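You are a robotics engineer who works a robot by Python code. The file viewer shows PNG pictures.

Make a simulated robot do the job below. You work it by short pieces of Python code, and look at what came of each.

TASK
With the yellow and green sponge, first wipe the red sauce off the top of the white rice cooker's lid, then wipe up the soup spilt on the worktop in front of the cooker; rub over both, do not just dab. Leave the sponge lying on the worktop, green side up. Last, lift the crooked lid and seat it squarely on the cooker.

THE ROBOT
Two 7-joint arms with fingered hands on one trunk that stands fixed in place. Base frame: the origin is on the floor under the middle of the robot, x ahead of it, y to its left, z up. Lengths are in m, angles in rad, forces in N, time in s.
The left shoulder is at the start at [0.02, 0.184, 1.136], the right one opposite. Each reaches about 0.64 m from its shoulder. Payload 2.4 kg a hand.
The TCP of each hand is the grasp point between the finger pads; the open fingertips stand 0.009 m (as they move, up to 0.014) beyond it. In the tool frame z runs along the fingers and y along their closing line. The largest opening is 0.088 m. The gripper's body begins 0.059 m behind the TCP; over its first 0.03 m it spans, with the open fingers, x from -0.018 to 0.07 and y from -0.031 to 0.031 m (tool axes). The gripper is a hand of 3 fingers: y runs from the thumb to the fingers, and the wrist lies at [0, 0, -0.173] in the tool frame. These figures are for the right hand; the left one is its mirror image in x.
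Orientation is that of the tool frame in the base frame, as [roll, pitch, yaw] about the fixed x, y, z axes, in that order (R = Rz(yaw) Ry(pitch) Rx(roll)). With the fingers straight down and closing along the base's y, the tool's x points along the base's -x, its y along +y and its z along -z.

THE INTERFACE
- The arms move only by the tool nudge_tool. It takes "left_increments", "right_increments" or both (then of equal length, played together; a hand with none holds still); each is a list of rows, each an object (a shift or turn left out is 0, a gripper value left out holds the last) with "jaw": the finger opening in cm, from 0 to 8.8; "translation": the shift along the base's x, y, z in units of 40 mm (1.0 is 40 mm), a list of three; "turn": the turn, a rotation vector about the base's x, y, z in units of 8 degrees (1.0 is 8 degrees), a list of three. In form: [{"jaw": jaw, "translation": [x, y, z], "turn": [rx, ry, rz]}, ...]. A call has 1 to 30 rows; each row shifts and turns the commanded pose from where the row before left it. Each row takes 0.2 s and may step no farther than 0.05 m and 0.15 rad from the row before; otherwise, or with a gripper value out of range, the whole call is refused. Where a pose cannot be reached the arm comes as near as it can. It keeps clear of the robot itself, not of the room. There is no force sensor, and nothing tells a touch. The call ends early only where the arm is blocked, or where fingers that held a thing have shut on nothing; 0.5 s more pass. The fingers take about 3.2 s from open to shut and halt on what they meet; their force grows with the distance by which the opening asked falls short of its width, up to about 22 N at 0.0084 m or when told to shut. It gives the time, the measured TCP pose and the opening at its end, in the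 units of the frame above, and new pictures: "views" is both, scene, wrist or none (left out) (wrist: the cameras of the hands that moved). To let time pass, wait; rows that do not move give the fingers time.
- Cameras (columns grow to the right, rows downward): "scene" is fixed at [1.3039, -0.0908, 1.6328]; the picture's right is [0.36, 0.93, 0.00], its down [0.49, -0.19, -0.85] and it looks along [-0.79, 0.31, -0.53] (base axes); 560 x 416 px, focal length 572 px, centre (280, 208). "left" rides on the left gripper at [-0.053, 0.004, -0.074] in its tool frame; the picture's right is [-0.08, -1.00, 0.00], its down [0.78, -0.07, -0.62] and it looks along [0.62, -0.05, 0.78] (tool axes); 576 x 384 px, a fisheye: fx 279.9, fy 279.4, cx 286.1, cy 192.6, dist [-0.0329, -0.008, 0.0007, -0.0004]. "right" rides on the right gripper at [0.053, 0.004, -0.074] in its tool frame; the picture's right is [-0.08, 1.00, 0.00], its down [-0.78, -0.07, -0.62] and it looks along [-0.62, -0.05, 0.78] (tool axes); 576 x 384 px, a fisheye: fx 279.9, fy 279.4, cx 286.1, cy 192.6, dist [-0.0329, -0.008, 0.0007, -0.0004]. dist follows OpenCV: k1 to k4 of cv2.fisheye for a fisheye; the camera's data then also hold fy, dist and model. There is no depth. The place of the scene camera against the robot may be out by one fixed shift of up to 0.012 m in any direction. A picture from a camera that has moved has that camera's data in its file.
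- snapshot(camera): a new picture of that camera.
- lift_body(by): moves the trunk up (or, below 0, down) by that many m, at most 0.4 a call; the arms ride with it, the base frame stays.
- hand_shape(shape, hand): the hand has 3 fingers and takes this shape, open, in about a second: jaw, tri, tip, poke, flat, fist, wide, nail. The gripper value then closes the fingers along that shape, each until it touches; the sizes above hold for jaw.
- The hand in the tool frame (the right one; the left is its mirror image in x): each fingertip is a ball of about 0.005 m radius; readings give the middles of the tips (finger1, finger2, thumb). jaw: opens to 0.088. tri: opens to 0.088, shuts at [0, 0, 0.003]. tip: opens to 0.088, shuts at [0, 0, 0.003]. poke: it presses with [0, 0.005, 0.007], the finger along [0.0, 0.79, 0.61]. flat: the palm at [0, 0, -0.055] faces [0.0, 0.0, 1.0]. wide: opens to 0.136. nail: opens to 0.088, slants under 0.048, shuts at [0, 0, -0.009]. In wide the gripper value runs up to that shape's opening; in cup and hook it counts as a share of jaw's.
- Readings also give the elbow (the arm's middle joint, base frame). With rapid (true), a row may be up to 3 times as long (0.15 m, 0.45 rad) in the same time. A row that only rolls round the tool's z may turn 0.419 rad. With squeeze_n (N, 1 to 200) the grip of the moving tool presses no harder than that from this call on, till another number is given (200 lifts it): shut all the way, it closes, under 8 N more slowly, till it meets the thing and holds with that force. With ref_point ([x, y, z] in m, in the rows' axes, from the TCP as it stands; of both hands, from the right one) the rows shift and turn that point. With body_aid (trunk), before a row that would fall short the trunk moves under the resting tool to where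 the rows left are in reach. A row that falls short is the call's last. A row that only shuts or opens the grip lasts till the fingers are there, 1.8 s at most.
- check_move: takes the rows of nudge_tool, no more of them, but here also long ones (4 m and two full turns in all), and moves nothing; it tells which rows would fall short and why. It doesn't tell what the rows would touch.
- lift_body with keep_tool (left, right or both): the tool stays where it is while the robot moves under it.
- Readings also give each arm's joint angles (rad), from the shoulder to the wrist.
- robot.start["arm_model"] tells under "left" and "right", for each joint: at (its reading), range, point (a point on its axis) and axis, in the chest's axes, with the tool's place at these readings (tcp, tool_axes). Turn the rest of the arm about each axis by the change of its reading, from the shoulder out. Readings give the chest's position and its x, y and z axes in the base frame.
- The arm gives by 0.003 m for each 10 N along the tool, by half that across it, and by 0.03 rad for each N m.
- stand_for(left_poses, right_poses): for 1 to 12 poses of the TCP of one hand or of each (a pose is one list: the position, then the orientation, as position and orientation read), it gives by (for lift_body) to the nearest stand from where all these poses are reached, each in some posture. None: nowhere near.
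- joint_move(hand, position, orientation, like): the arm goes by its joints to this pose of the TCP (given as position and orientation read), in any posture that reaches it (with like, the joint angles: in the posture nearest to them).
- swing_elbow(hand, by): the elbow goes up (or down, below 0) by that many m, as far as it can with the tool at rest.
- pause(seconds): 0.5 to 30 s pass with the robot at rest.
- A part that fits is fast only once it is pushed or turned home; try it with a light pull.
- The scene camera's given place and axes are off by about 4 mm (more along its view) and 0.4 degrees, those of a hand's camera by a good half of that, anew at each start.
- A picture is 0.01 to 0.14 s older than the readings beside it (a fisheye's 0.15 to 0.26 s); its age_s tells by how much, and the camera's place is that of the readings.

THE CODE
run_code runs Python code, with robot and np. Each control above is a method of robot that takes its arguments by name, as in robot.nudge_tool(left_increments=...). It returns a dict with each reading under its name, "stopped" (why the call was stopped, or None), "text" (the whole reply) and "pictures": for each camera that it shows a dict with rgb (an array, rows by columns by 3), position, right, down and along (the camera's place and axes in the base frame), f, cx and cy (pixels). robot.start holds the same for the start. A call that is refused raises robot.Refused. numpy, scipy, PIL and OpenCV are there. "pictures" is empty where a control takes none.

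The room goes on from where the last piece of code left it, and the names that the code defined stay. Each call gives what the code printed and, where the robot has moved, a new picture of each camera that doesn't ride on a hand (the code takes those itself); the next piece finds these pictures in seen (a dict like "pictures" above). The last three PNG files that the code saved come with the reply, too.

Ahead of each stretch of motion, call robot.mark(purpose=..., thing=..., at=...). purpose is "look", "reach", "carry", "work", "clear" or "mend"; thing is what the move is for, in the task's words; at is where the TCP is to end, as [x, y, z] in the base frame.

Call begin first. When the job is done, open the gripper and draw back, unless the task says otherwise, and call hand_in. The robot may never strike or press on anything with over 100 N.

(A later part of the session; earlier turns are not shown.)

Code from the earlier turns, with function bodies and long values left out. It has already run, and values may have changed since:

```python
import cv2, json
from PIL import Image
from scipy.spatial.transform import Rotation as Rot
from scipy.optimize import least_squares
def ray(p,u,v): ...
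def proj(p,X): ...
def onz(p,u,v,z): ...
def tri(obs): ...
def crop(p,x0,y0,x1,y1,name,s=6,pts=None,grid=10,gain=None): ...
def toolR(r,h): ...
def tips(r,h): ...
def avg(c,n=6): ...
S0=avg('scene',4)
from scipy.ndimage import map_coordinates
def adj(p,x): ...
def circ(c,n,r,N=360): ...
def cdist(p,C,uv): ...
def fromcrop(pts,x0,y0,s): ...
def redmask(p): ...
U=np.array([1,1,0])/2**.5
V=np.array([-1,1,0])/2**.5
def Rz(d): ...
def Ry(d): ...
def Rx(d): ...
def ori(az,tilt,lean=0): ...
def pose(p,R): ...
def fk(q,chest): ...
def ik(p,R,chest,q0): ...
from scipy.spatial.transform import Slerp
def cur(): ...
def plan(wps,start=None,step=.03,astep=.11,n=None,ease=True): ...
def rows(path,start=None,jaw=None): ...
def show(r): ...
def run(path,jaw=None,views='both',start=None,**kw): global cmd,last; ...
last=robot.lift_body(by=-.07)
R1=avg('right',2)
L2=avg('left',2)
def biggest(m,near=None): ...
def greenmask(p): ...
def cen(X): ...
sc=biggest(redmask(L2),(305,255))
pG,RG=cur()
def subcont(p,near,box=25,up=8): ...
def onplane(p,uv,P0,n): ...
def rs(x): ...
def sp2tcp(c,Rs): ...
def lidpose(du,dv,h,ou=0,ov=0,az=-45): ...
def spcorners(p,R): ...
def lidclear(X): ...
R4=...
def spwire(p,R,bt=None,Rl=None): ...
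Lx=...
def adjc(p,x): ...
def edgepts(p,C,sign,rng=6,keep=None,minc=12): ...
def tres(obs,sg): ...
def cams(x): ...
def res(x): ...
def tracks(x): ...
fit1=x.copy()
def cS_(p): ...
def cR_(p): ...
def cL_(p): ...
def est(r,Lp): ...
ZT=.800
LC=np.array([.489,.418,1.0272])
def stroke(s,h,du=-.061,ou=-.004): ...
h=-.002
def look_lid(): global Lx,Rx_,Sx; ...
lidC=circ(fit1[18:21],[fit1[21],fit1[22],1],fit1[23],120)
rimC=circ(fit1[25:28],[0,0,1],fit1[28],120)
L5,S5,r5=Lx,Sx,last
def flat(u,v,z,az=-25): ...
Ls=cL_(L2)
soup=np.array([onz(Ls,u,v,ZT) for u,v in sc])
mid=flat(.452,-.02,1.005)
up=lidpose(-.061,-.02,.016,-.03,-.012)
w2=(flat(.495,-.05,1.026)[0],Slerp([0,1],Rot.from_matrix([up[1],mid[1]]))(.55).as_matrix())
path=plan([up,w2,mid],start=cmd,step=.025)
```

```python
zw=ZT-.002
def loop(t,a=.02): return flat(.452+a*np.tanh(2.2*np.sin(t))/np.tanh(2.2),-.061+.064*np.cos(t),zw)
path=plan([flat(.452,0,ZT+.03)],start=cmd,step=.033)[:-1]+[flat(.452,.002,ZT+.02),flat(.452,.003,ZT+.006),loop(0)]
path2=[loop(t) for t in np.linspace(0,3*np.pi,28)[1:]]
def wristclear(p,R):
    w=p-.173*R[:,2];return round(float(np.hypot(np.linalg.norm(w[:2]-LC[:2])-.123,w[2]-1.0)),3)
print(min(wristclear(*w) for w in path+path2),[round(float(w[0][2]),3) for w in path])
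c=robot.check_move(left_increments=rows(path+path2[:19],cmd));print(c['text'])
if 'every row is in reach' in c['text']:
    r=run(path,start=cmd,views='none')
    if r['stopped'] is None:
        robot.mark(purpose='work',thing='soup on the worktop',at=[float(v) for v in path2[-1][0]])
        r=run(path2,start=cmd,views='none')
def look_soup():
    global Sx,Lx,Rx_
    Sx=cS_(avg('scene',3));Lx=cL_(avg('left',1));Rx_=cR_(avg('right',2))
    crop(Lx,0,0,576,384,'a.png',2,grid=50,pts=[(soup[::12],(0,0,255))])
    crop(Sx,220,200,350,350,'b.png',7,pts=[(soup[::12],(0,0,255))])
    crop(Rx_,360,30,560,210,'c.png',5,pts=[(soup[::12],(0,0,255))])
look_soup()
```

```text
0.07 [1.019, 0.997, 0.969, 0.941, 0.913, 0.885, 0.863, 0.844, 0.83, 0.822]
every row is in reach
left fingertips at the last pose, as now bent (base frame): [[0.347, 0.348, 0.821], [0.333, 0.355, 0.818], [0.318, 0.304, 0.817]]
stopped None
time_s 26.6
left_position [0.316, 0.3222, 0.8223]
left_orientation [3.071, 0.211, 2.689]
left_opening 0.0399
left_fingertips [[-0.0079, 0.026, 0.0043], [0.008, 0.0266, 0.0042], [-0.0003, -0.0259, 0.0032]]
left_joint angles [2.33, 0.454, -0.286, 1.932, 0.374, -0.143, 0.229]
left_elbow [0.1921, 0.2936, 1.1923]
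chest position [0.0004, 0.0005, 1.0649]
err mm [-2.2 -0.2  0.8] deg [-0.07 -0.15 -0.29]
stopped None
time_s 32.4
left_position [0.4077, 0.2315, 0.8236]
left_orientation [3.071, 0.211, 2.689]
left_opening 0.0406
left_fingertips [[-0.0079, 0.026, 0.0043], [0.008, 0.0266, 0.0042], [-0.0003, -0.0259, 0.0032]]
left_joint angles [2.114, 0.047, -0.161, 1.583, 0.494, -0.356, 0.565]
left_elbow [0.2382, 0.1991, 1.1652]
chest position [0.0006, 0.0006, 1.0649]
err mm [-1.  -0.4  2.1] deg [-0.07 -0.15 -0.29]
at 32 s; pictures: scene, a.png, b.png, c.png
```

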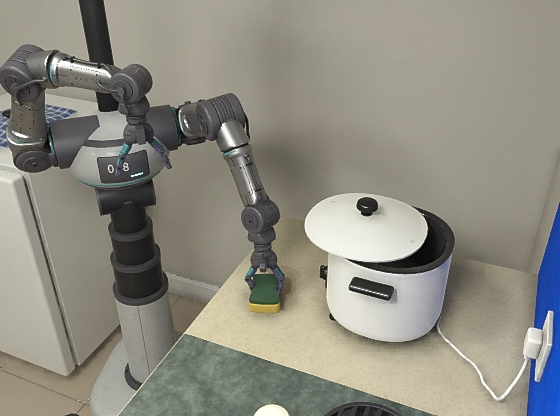

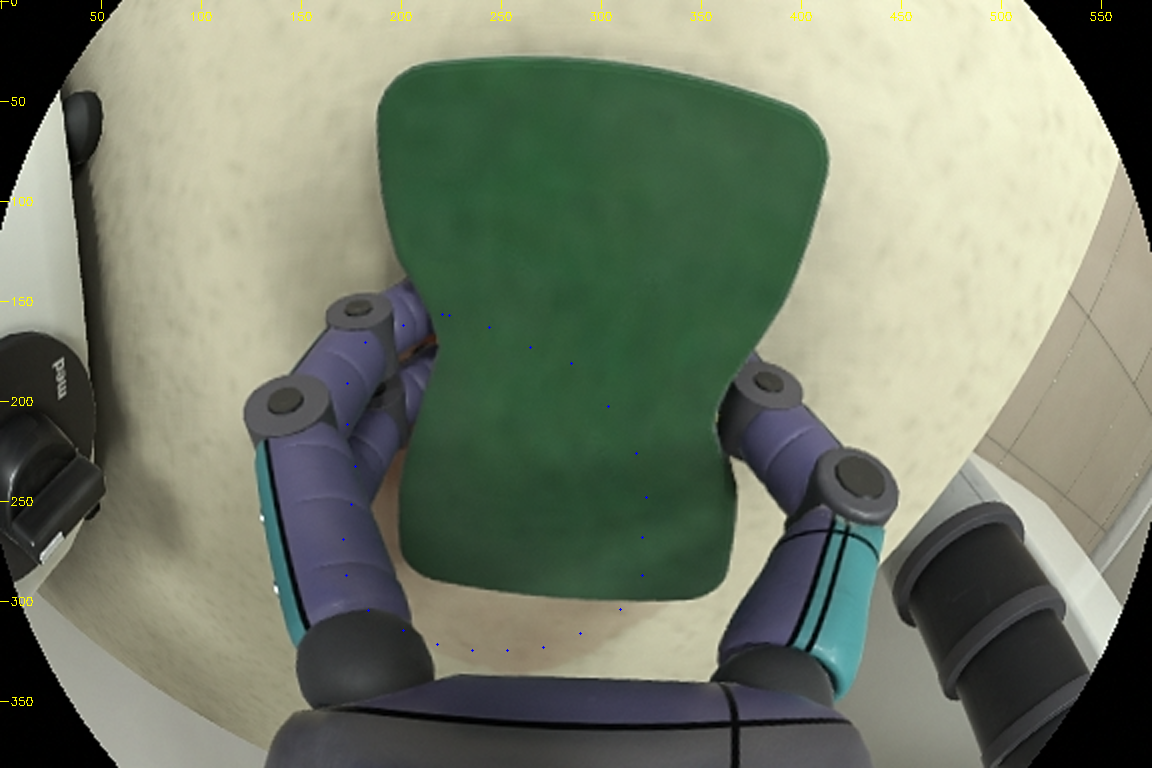

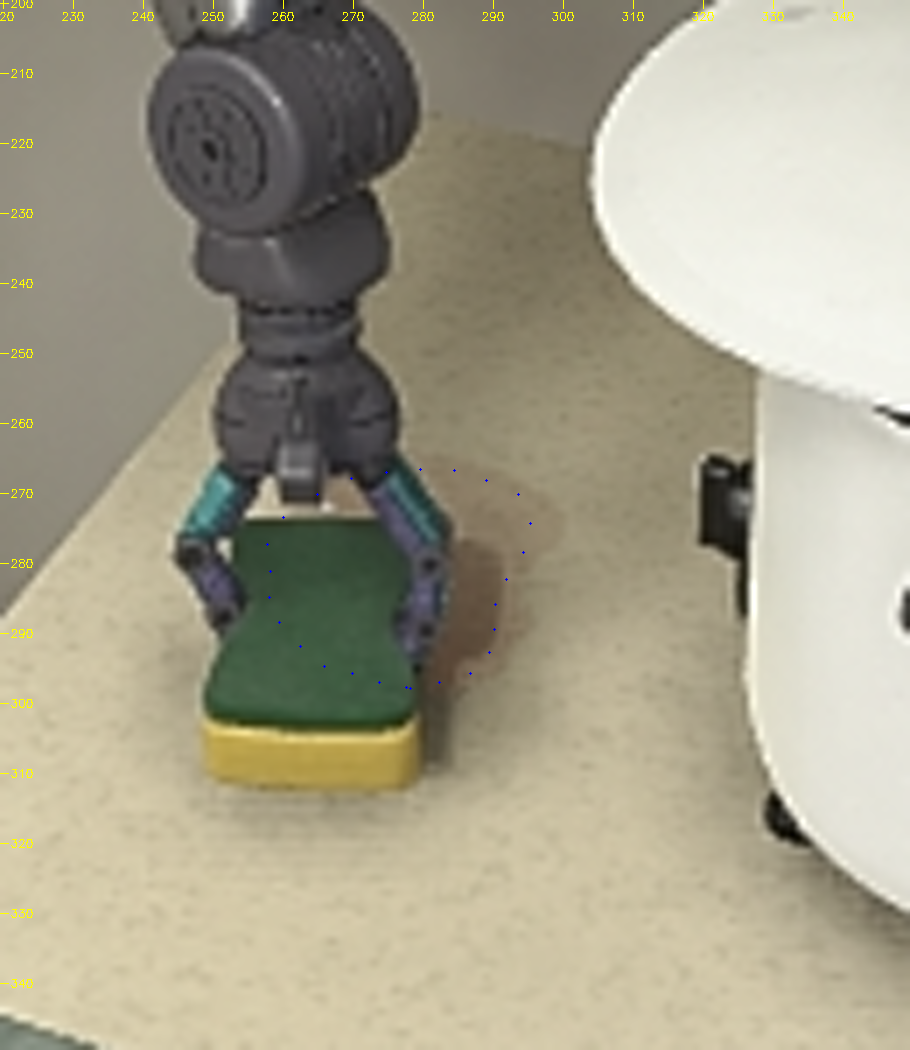

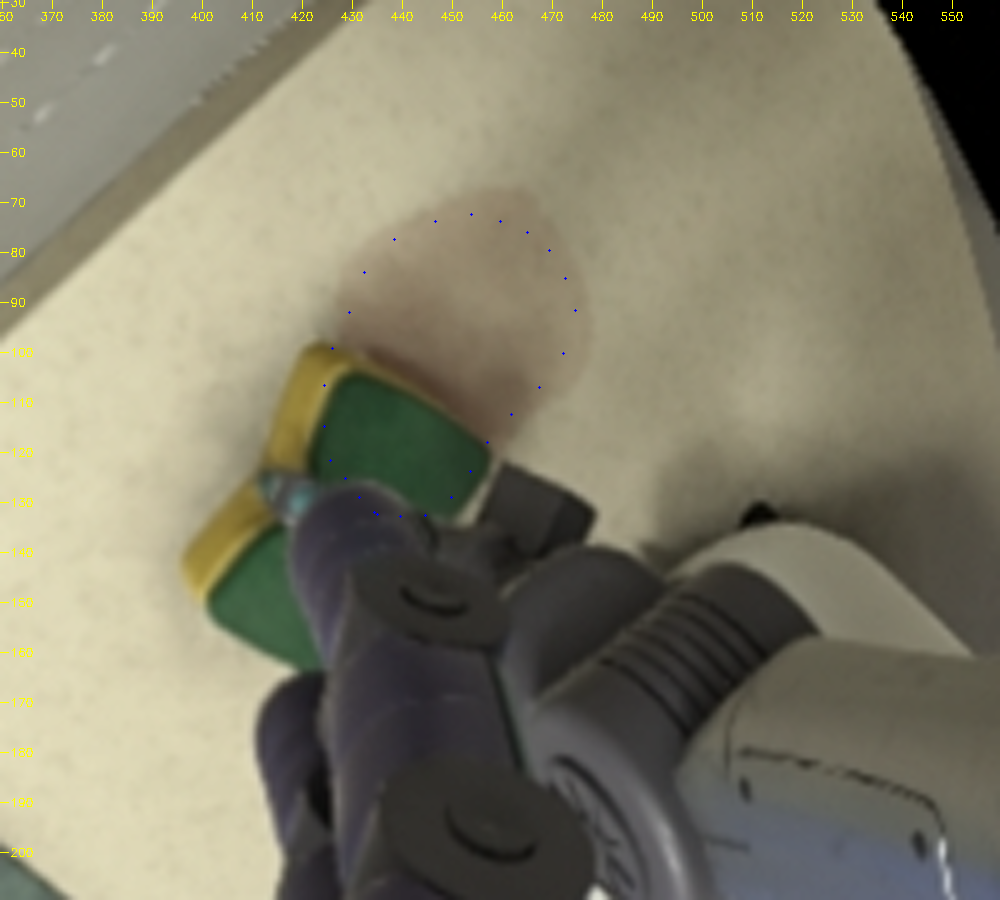

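```python
zw=ZT-.003
def loop(t,a=.02,b=.056,u0=.454,v0=-.060): return flat(u0+a*np.tanh(2.2*np.sin(t))/np.tanh(2.2),v0+b*np.cos(t),zw)
path2=[loop(t,.021) for t in np.linspace(np.pi,5*np.pi,31)[1:]]
print(min(wristclear(*w) for w in path2))
robot.mark(purpose='work',thing='soup on the worktop',at=[float(v) for v in path2[-1][0]])
Rprev,Sprev=Rx_,Sx
r=run(path2,start=cmd,views='none')
look_soup()
def rect(p,z=None):
    z=ZT if z is None else z
    uu,vv=np.meshgrid(np.arange(.35,.57,.0007),np.arange(.09,-.21,-.0007))
    X=uu.reshape(-1,1)*U+vv.reshape(-1,1)*V+[0,0,z];q=proj(p,X).astype(np.float32)
    im=cv2.remap(p['rgb'],q[:,0].reshape(uu.shape),q[:,1].reshape(uu.shape),cv2.INTER_LINEAR)
    f=cv2.GaussianBlur(im.astype(np.float32),(0,0),2);red=(f[...,0]-f[...,1])/(f[...,0]+f[...,1]+1)
    base=np.median(red[20:70,20:200]);g=np.clip(60+(red-base)*2500,0,255).astype(np.uint8)
    g=np.dstack([g]*3)
    for X in soup[::8]:
        cv2.circle(g,(int((X@U-.35)/.0007),int((.09-X@V)/.0007)),1,(0,0,255),-1)
    return np.vstack([im,g])
Image.fromarray(np.hstack([rect(Rprev),rect(Rx_),rect(Sx),rect(Lx)])).save('b.png')
```

```text
0.067
stopped None
time_s 38.8
left_position [0.4026, 0.2401, 0.8189]
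left_orientation [3.071, 0.211, 2.689]
left_opening 0.0406
left_fingertips [[-0.0079, 0.026, 0.0043], [0.008, 0.0266, 0.0042], [-0.0003, -0.0259, 0.0032]]
left_joint angles [2.117, 0.091, -0.148, 1.6, 0.443, -0.33, 0.574]
left_elbow [0.2397, 0.2085, 1.1644]
chest position [0.0005, 0.0006, 1.0649]
err mm [-1.2  0.4 -1.6] deg [-0.07 -0.15 -0.29]
at 39 s; pictures: scene, a.png, c.png, b.png
```

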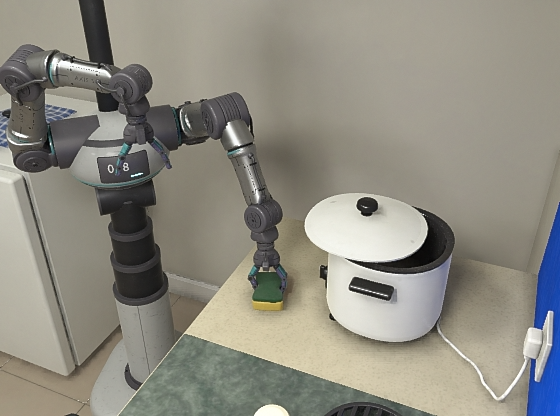

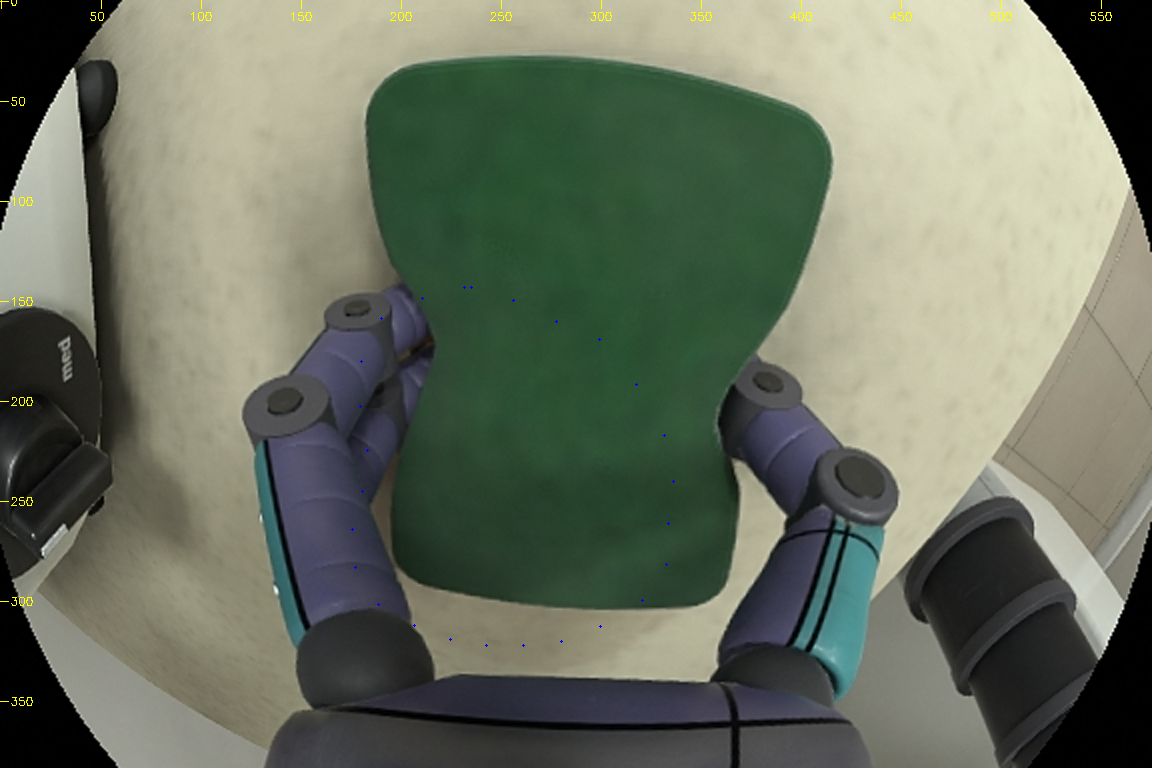

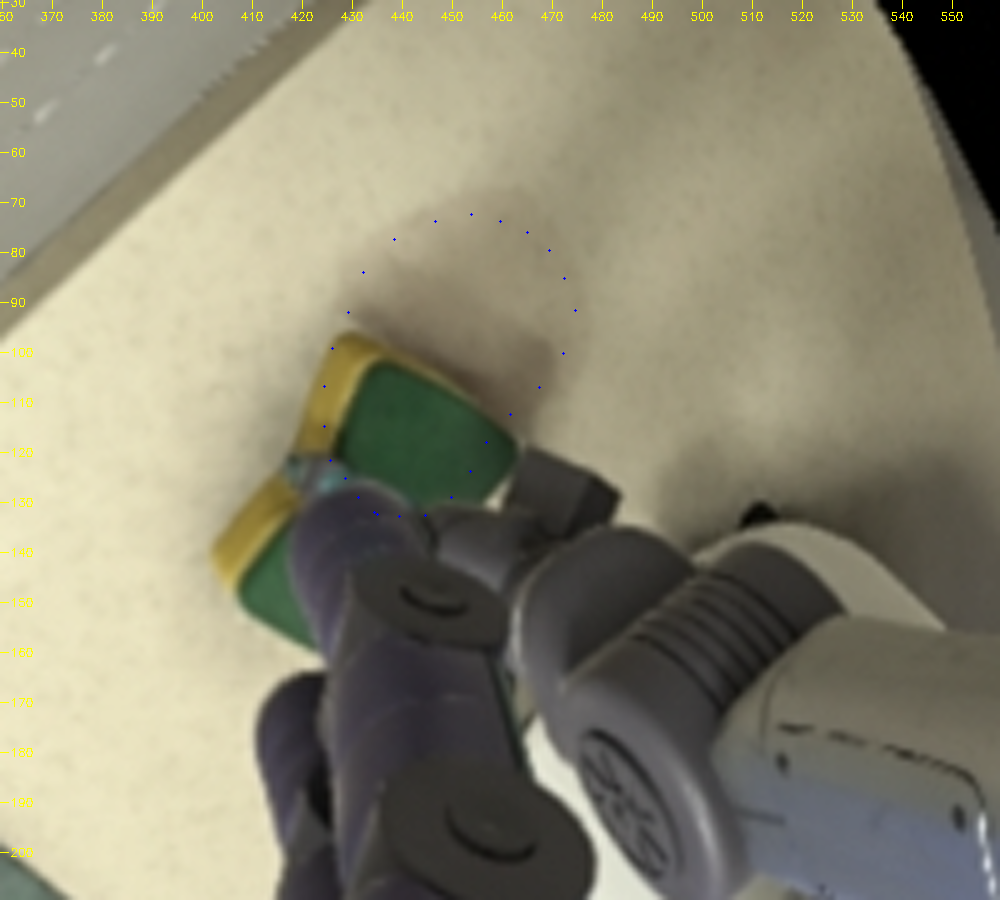

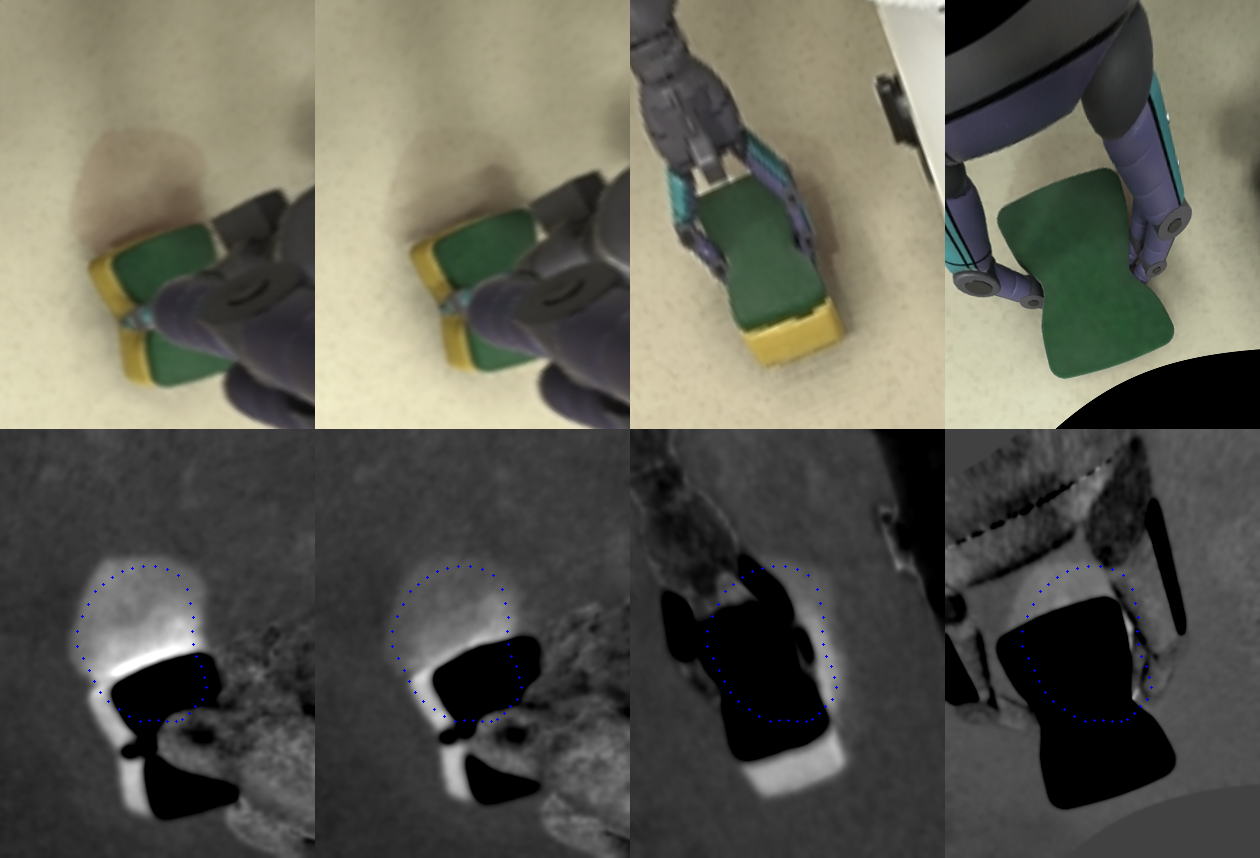

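```python
def redval(p,pts):
    o=[]
    f=cv2.GaussianBlur(p['rgb'].astype(np.float32),(0,0),2);red=(f[...,0]-f[...,1])/(f[...,0]+f[...,1]+1)
    for u,v in pts:
        q=proj(p,u*U+v*V+[0,0,ZT])[0];o.append(float(map_coordinates(red,[[q[1]],[q[0]]],order=1)[0]))
    return ((np.array(o[2:])-np.mean(o[:2]))*1000).round(0)
PT=[(.385,-.02),(.45,.025),(.42,-.025),(.45,-.012),(.45,-.03),(.48,-.025),(.45,-.045)]
print(redval(cR_(R1),PT),redval(Rprev,PT),redval(Rx_,PT))
zw=ZT-.0035
ts=np.linspace(np.pi,11*np.pi,61)[1:]
path2=[loop(t,.021,.05,.454,-.065) for t in ts]
robot.mark(purpose='work',thing='soup on the worktop',at=[float(v) for v in path2[-1][0]])
Rprev,Sprev=Rx_,Sx
r=run(path2[:30],start=cmd,views='none')
Rmid=cR_(avg('right',1));Smid=cS_(avg('scene',1));Lmid=cL_(avg('left',1))
if r['stopped'] is None: r=run(path2[30:],start=cmd,views='none')
look_soup();print(redval(Rx_,PT))
Image.fromarray(np.hstack([rect(Rmid),rect(Smid),rect(Lmid),rect(Rx_),rect(Sx)])).save('b.png')
```

```text
[145. 204. 234. 174. 238.] [28. 24. 25. 24. 33.] [12. 11. 13. 19. 21.]
stopped None
time_s 45.2
left_position [0.3294, 0.3106, 0.8203]
left_orientation [3.076, 0.208, 2.691]
left_opening 0.0402
left_fingertips [[-0.0079, 0.026, 0.0043], [0.0086, 0.0251, 0.0037], [-0.0003, -0.0259, 0.0032]]
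left_joint angles [2.288, 0.419, -0.236, 1.89, 0.276, -0.154, 0.379]
left_elbow [0.1983, 0.2893, 1.1904]
chest position [0.0004, 0.0004, 1.0649]
err mm [-2.9 -0.5  0.3] deg [-0.25  0.12 -0.24]
stopped None
time_s 51.7
left_position [0.4014, 0.2384, 0.8202]
left_orientation [3.073, 0.209, 2.689]
left_opening 0.0404
left_fingertips [[-0.0079, 0.026, 0.0043], [0.0081, 0.0257, 0.0042], [-0.0003, -0.0259, 0.0032]]
left_joint angles [2.124, 0.108, -0.129, 1.609, 0.372, -0.319, 0.632]
left_elbow [0.2385, 0.2141, 1.1696]
chest position [0.0006, 0.0007, 1.0649]
err mm [-1.7 -2.   0.2] deg [-0.13 -0.   -0.32]
[3. 3. 4. 6. 8.]
at 52 s; pictures: scene, a.png, c.png, b.png
```

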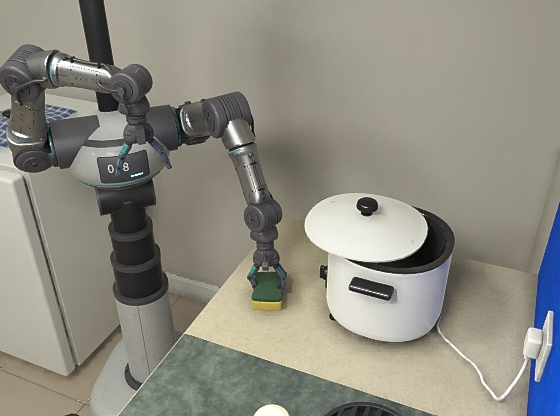

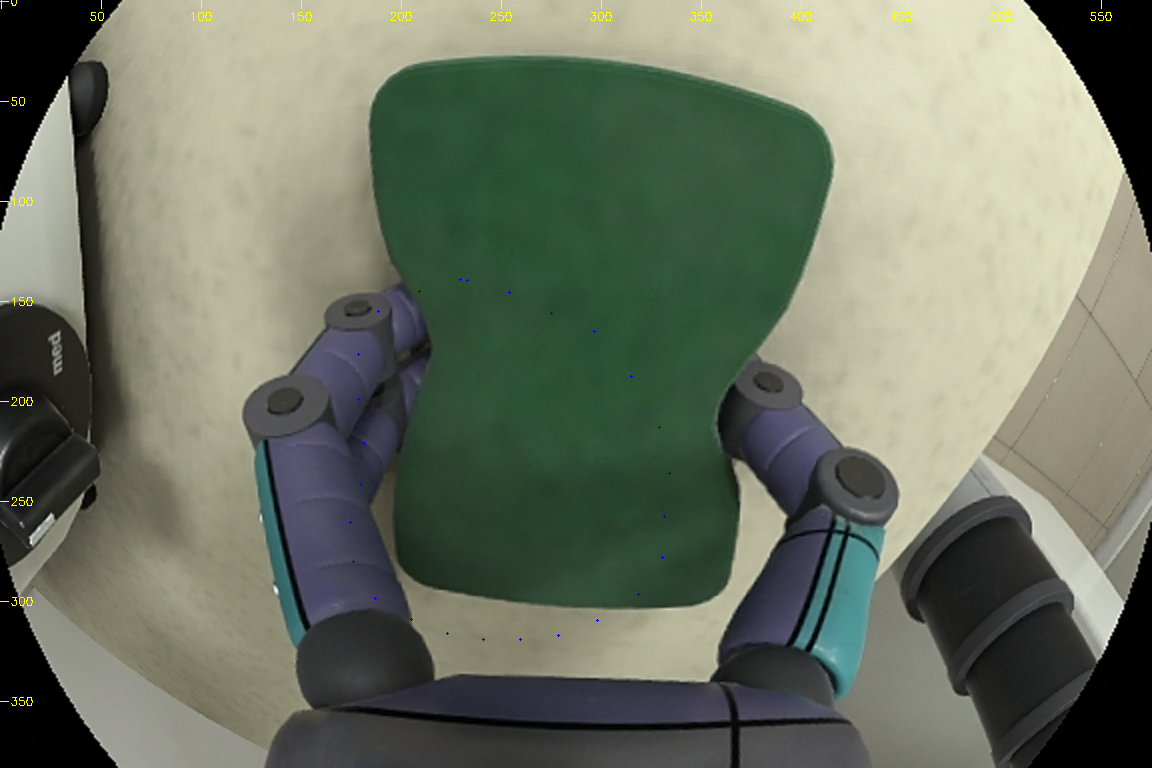

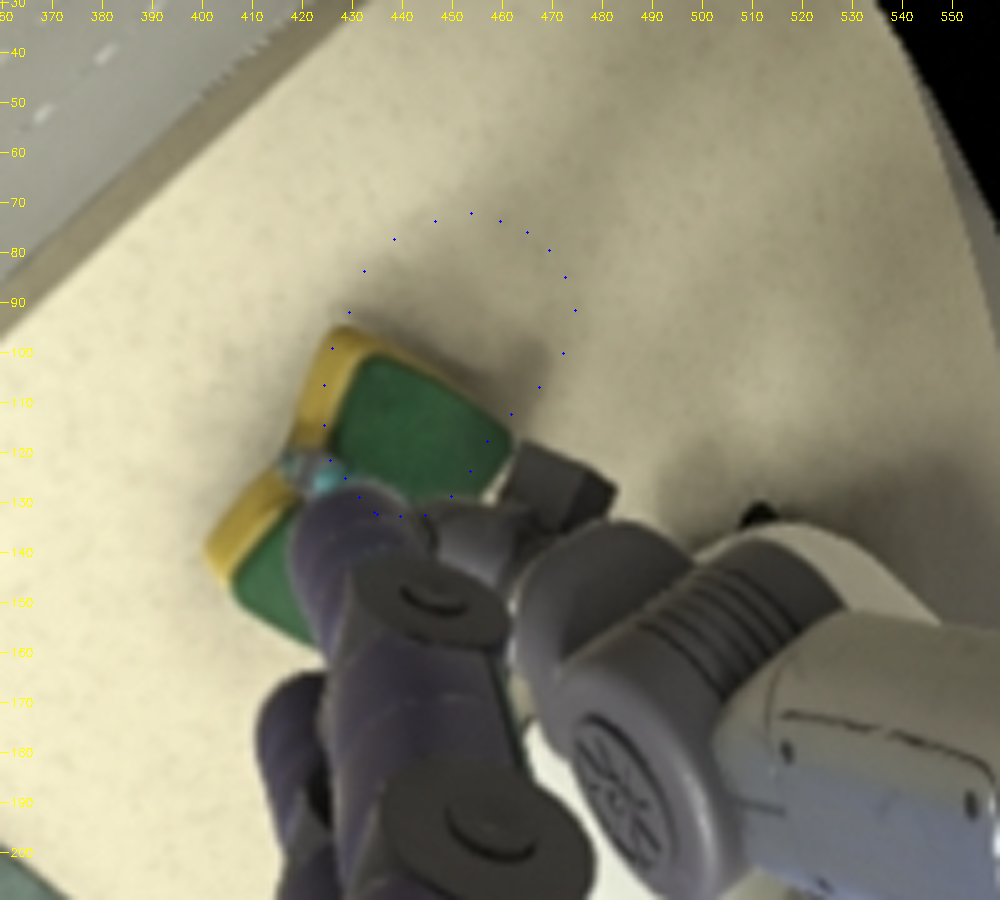

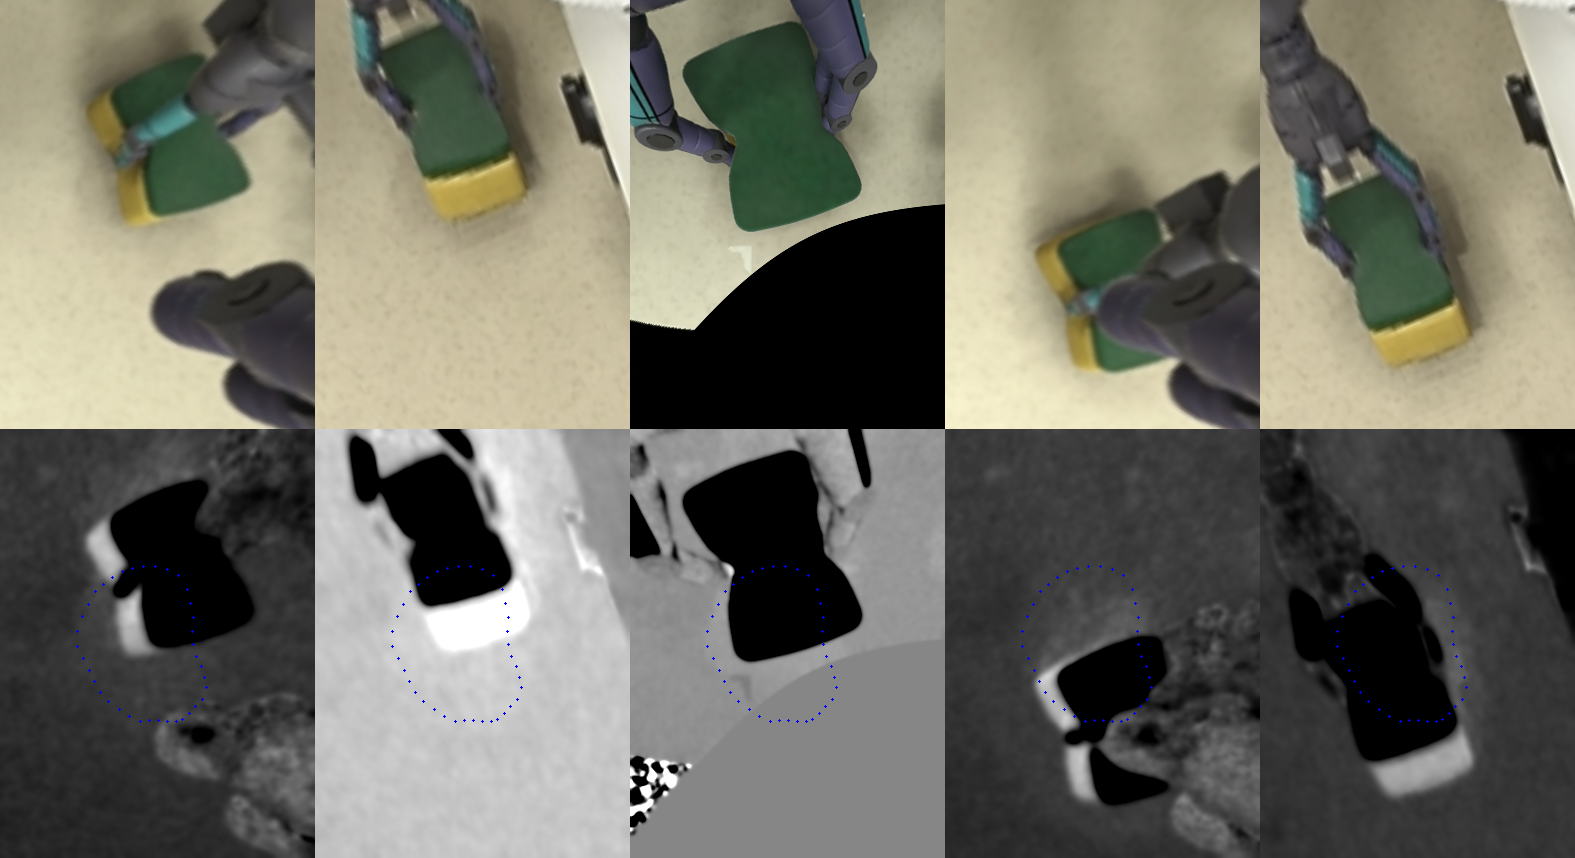

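```python
crop(Lmid,0,0,576,384,'a.png',2,grid=50,pts=[(soup[::12],(0,0,255))])
def stretch(p,x0,y0,x1,y1,name,s=4,k=4):
    im=p['rgb'][y0:y1,x0:x1].astype(np.float32);m=np.median(im.reshape(-1,3),0)
    lum=im.mean(2,keepdims=True);ch=im/lum-m/m.mean()
    o=np.clip(150+(lum-m.mean())*1.5+ch*150*k,0,255).astype(np.uint8)
    Image.fromarray(cv2.resize(o,None,fx=s,fy=s,interpolation=cv2.INTER_CUBIC)).save(name)
Rq=cR_(avg('right',6));Lq=cL_(avg('left',6))
stretch(Rq,380,40,520,160,'b.png',7,10)
stretch(Lq,100,200,460,350,'c.png',3,10)
```

```text
at 52 s; pictures: a.png, b.png, c.png
```

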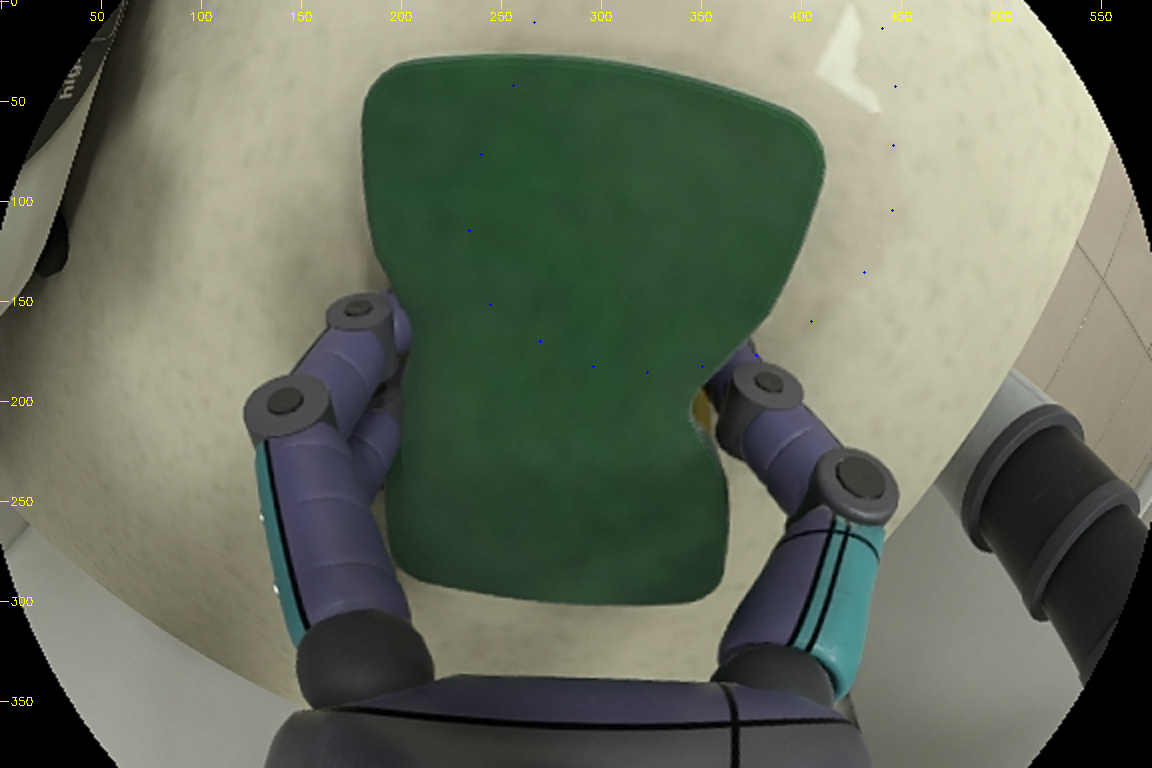

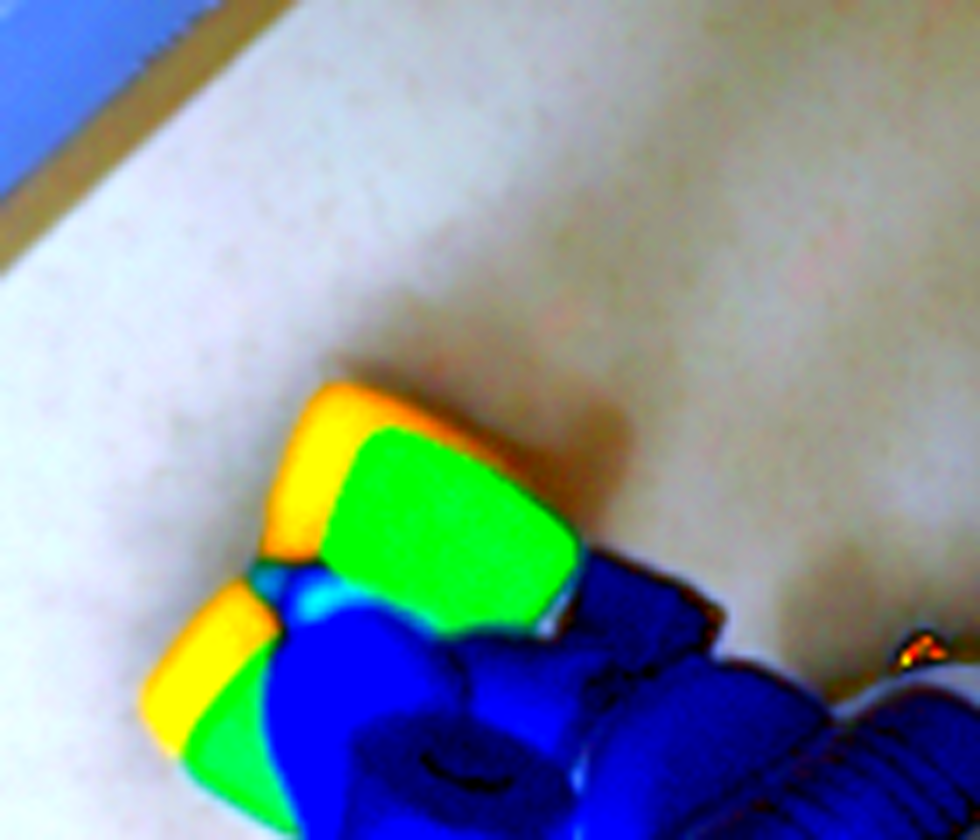

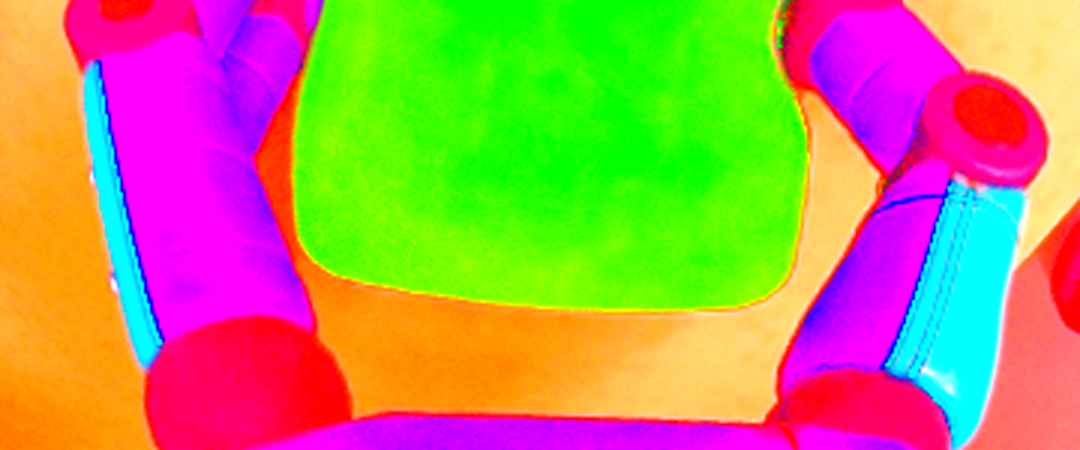

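```python
ts=np.linspace(np.pi,5*np.pi,27)[1:]
path2=[loop(t,.021 if t<3*np.pi else .012,.053,.453,-.062) for t in ts]
robot.mark(purpose='work',thing='soup on the worktop',at=[float(v) for v in path2[-1][0]])
r=run(path2,start=cmd,views='none')
put=flat(.487,-.188,ZT+.0005,-32)
if r['stopped'] is None:
    path=plan([flat(.458,-.128,ZT+.014,-26),flat(.482,-.178,ZT+.014,-31),put],start=cmd,step=.018)
    print(min(wristclear(*w) for w in path))
    robot.mark(purpose='carry',thing='sponge onto the worktop, green side up',at=[float(v) for v in put[0]])
    r=run(path,start=cmd,views='none')
look_soup();print(redval(Rx_,PT+[(.42,-.06),(.45,-.07),(.48,-.07),(.44,-.1)]))
Image.fromarray(np.hstack([rect(Rx_),rect(Sx),rect(Lx)])).save('b.png')
```

```text
stopped None
time_s 57.2
left_position [0.4007, 0.2388, 0.8209]
left_orientation [3.074, 0.209, 2.69]
left_opening 0.0404
left_fingertips [[-0.0079, 0.026, 0.0043], [0.0081, 0.0257, 0.0042], [-0.0003, -0.0259, 0.0032]]
left_joint angles [2.129, 0.113, -0.124, 1.618, 0.354, -0.312, 0.644]
left_elbow [0.2351, 0.2138, 1.1698]
chest position [0.0005, 0.0006, 1.0649]
err mm [-1.6 -0.9  0.9] deg [-0.18  0.02 -0.27]
0.08
stopped None
time_s 59.3
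left_position [0.4765, 0.2112, 0.8238]
left_orientation [3.07, 0.213, 2.573]
left_opening 0.0406
left_fingertips [[-0.0079, 0.026, 0.0043], [0.0081, 0.0257, 0.0042], [-0.0003, -0.0259, 0.0032]]
left_joint angles [1.887, 0.019, -0.147, 1.03, 0.323, -0.667, 0.724]
left_elbow [0.2547, 0.1942, 1.1157]
chest position [0.0006, 0.0006, 1.0649]
err mm [-1.6 -0.8 -0.2] deg [-0.11 -0.27  0.07]
[0. 1. 2. 2. 1. 0. 0. 0. 0.]
at 59 s; pictures: scene, a.png, c.png, b.png
```

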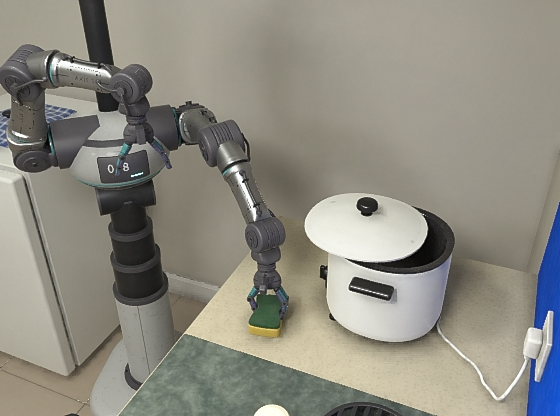

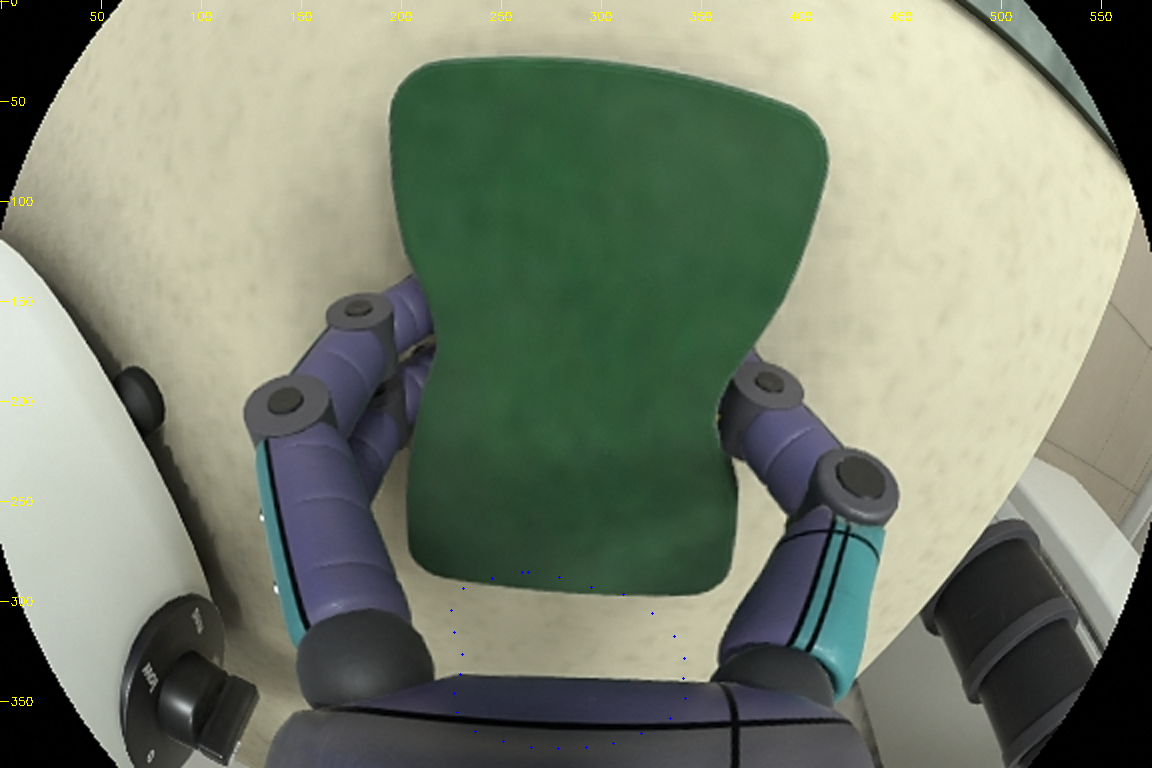

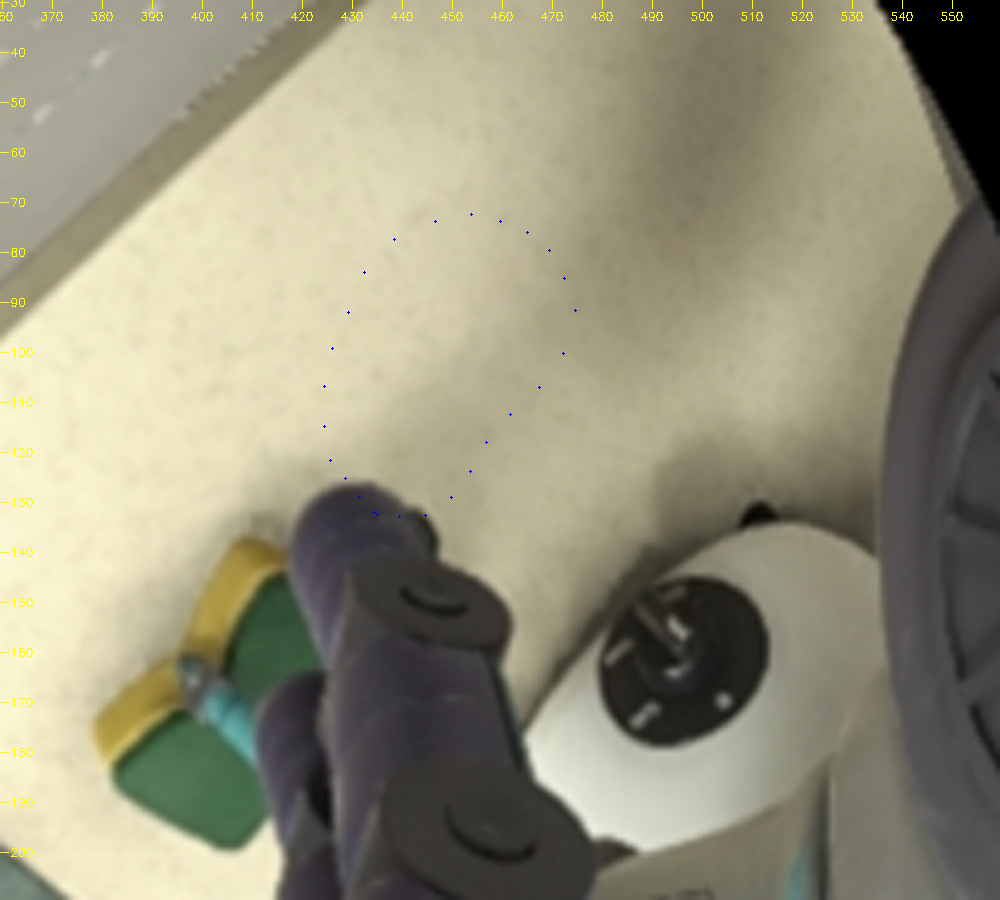

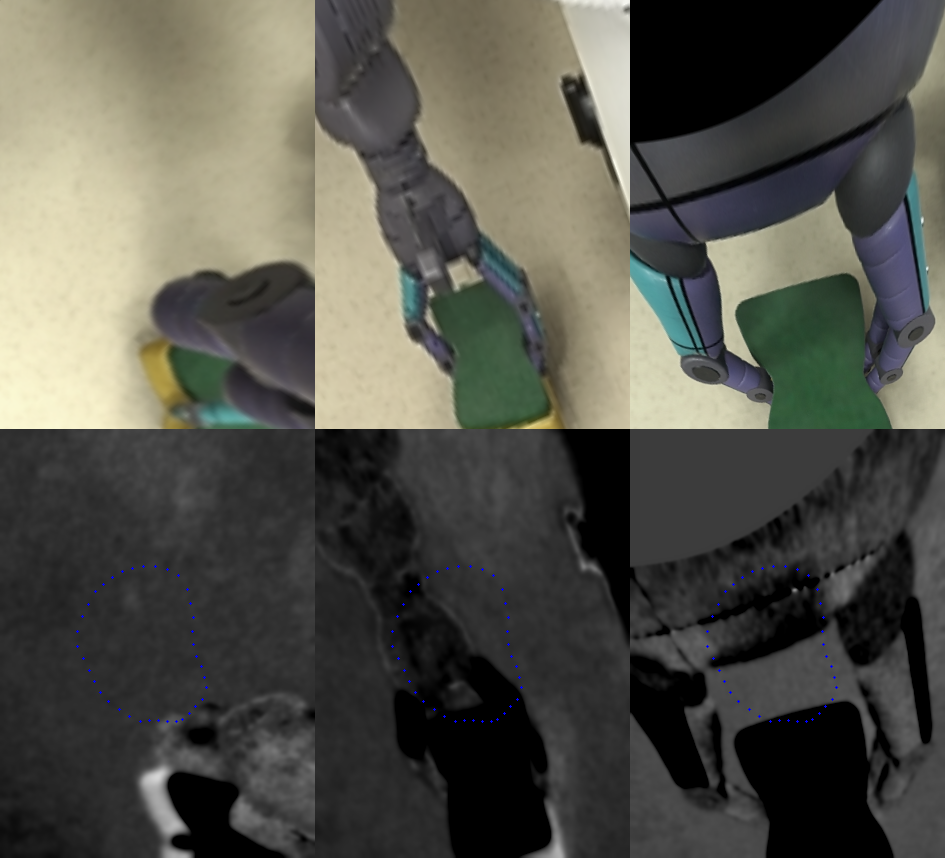

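```python
from scipy.spatial import ConvexHull
def knobpts(x):
    c=x[:3];R_,H,fl=x[3:6];o=[]
    for s in(-1,1):
        for a in np.linspace(0,np.pi/2,5):
            o.append(circ(c+[0,0,s*(H-fl+fl*np.sin(a))],[0,0,1],R_-fl+fl*np.cos(a),48))
    return np.vstack(o)
def hulld(p,X,uv):
    h=ConvexHull(proj(p,X));return (uv@h.equations[:,:2].T+h.equations[:,2]).max(1)
g=L5['rgb'].mean(2);kc=biggest(g<110,(130,70)).astype(float)
kL=kc[~((kc[:,0]>168)&(kc[:,1]>40)&(kc[:,1]<92))][::8]
kS=fromcrop([(440,245),(465,185),(520,152),(570,146),(640,168),(688,220),(695,260),(670,305),(465,295)],320,185,12)
kR=fromcrop([(615,720),(620,755),(650,775),(700,755),(738,705),(750,660),(738,625)],460,160,7)
def rk(x): return np.r_[hulld(L5,knobpts(x),kL)/2,hulld(cS_(S0),knobpts(x),kS)/.5,hulld(cR_(R4),knobpts(x),kR)/1.]
f=least_squares(rk,[.4885,.417,1.0456,.0215,.009,.005],x_scale=.001);print(f.x.round(4),f.fun.std());kn=f.x
crop(L5,70,0,200,130,'a.png',7,pts=[(knobpts(kn),(255,0,0))],gain=.6)
Rk=ori(28,52);K=np.array([.4885,.4175,1.0445]);Gk=K-.003*Rk[:,2];prek=Gk-.055*Rk[:,2]
p0,R0c=cmd
pathk=plan([(p0-.06*R0c[:,2],ori(-29,14,4)),([.425,.222,1.01],ori(-8,27,2)),([.42,.305,1.085],ori(14,42,0)),(prek,Rk)],start=cmd,step=.033,astep=.115)
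hand=np.array([[x,y,z] for x in(-.015,.015) for y,z in[(.055,.006),(-.055,.006),(.05,-.025),(-.05,-.025),(.03,-.07),(-.03,-.07)]]+[[-.07,0,-.07]])
print([round(float(lidclear(p+hand@R.T)),3) for p,R in pathk]);print([wristclear(*w) for w in pathk])
c=robot.check_move(left_increments=rows(pathk+[(Gk,Rk),(Gk+[0,0,.02],Rk),(Gk+[.038,.038,.02],Rk),(Gk+[.038,.038,-.012],Rk)],cmd));print(c['text'])
```

```text
[0.4853 0.4186 1.04   0.0221 0.0173 0.0179] 1.7920558423409145
[0.109, 0.089, 0.065, 0.052, 0.037, 0.03, 0.029, 0.034, 0.047, 0.06, 0.062, 0.058, 0.053, 0.049, 0.047]
[0.08, 0.084, 0.099, 0.123, 0.151, 0.179, 0.201, 0.219, 0.233, 0.241, 0.24, 0.23, 0.215, 0.203, 0.196]
every row is in reach
left fingertips at the last pose, as now bent (base frame): [[0.518, 0.48, 1.038], [0.509, 0.476, 1.025], [0.537, 0.432, 1.032]]
at 59 s; pictures: scene, a.png
```

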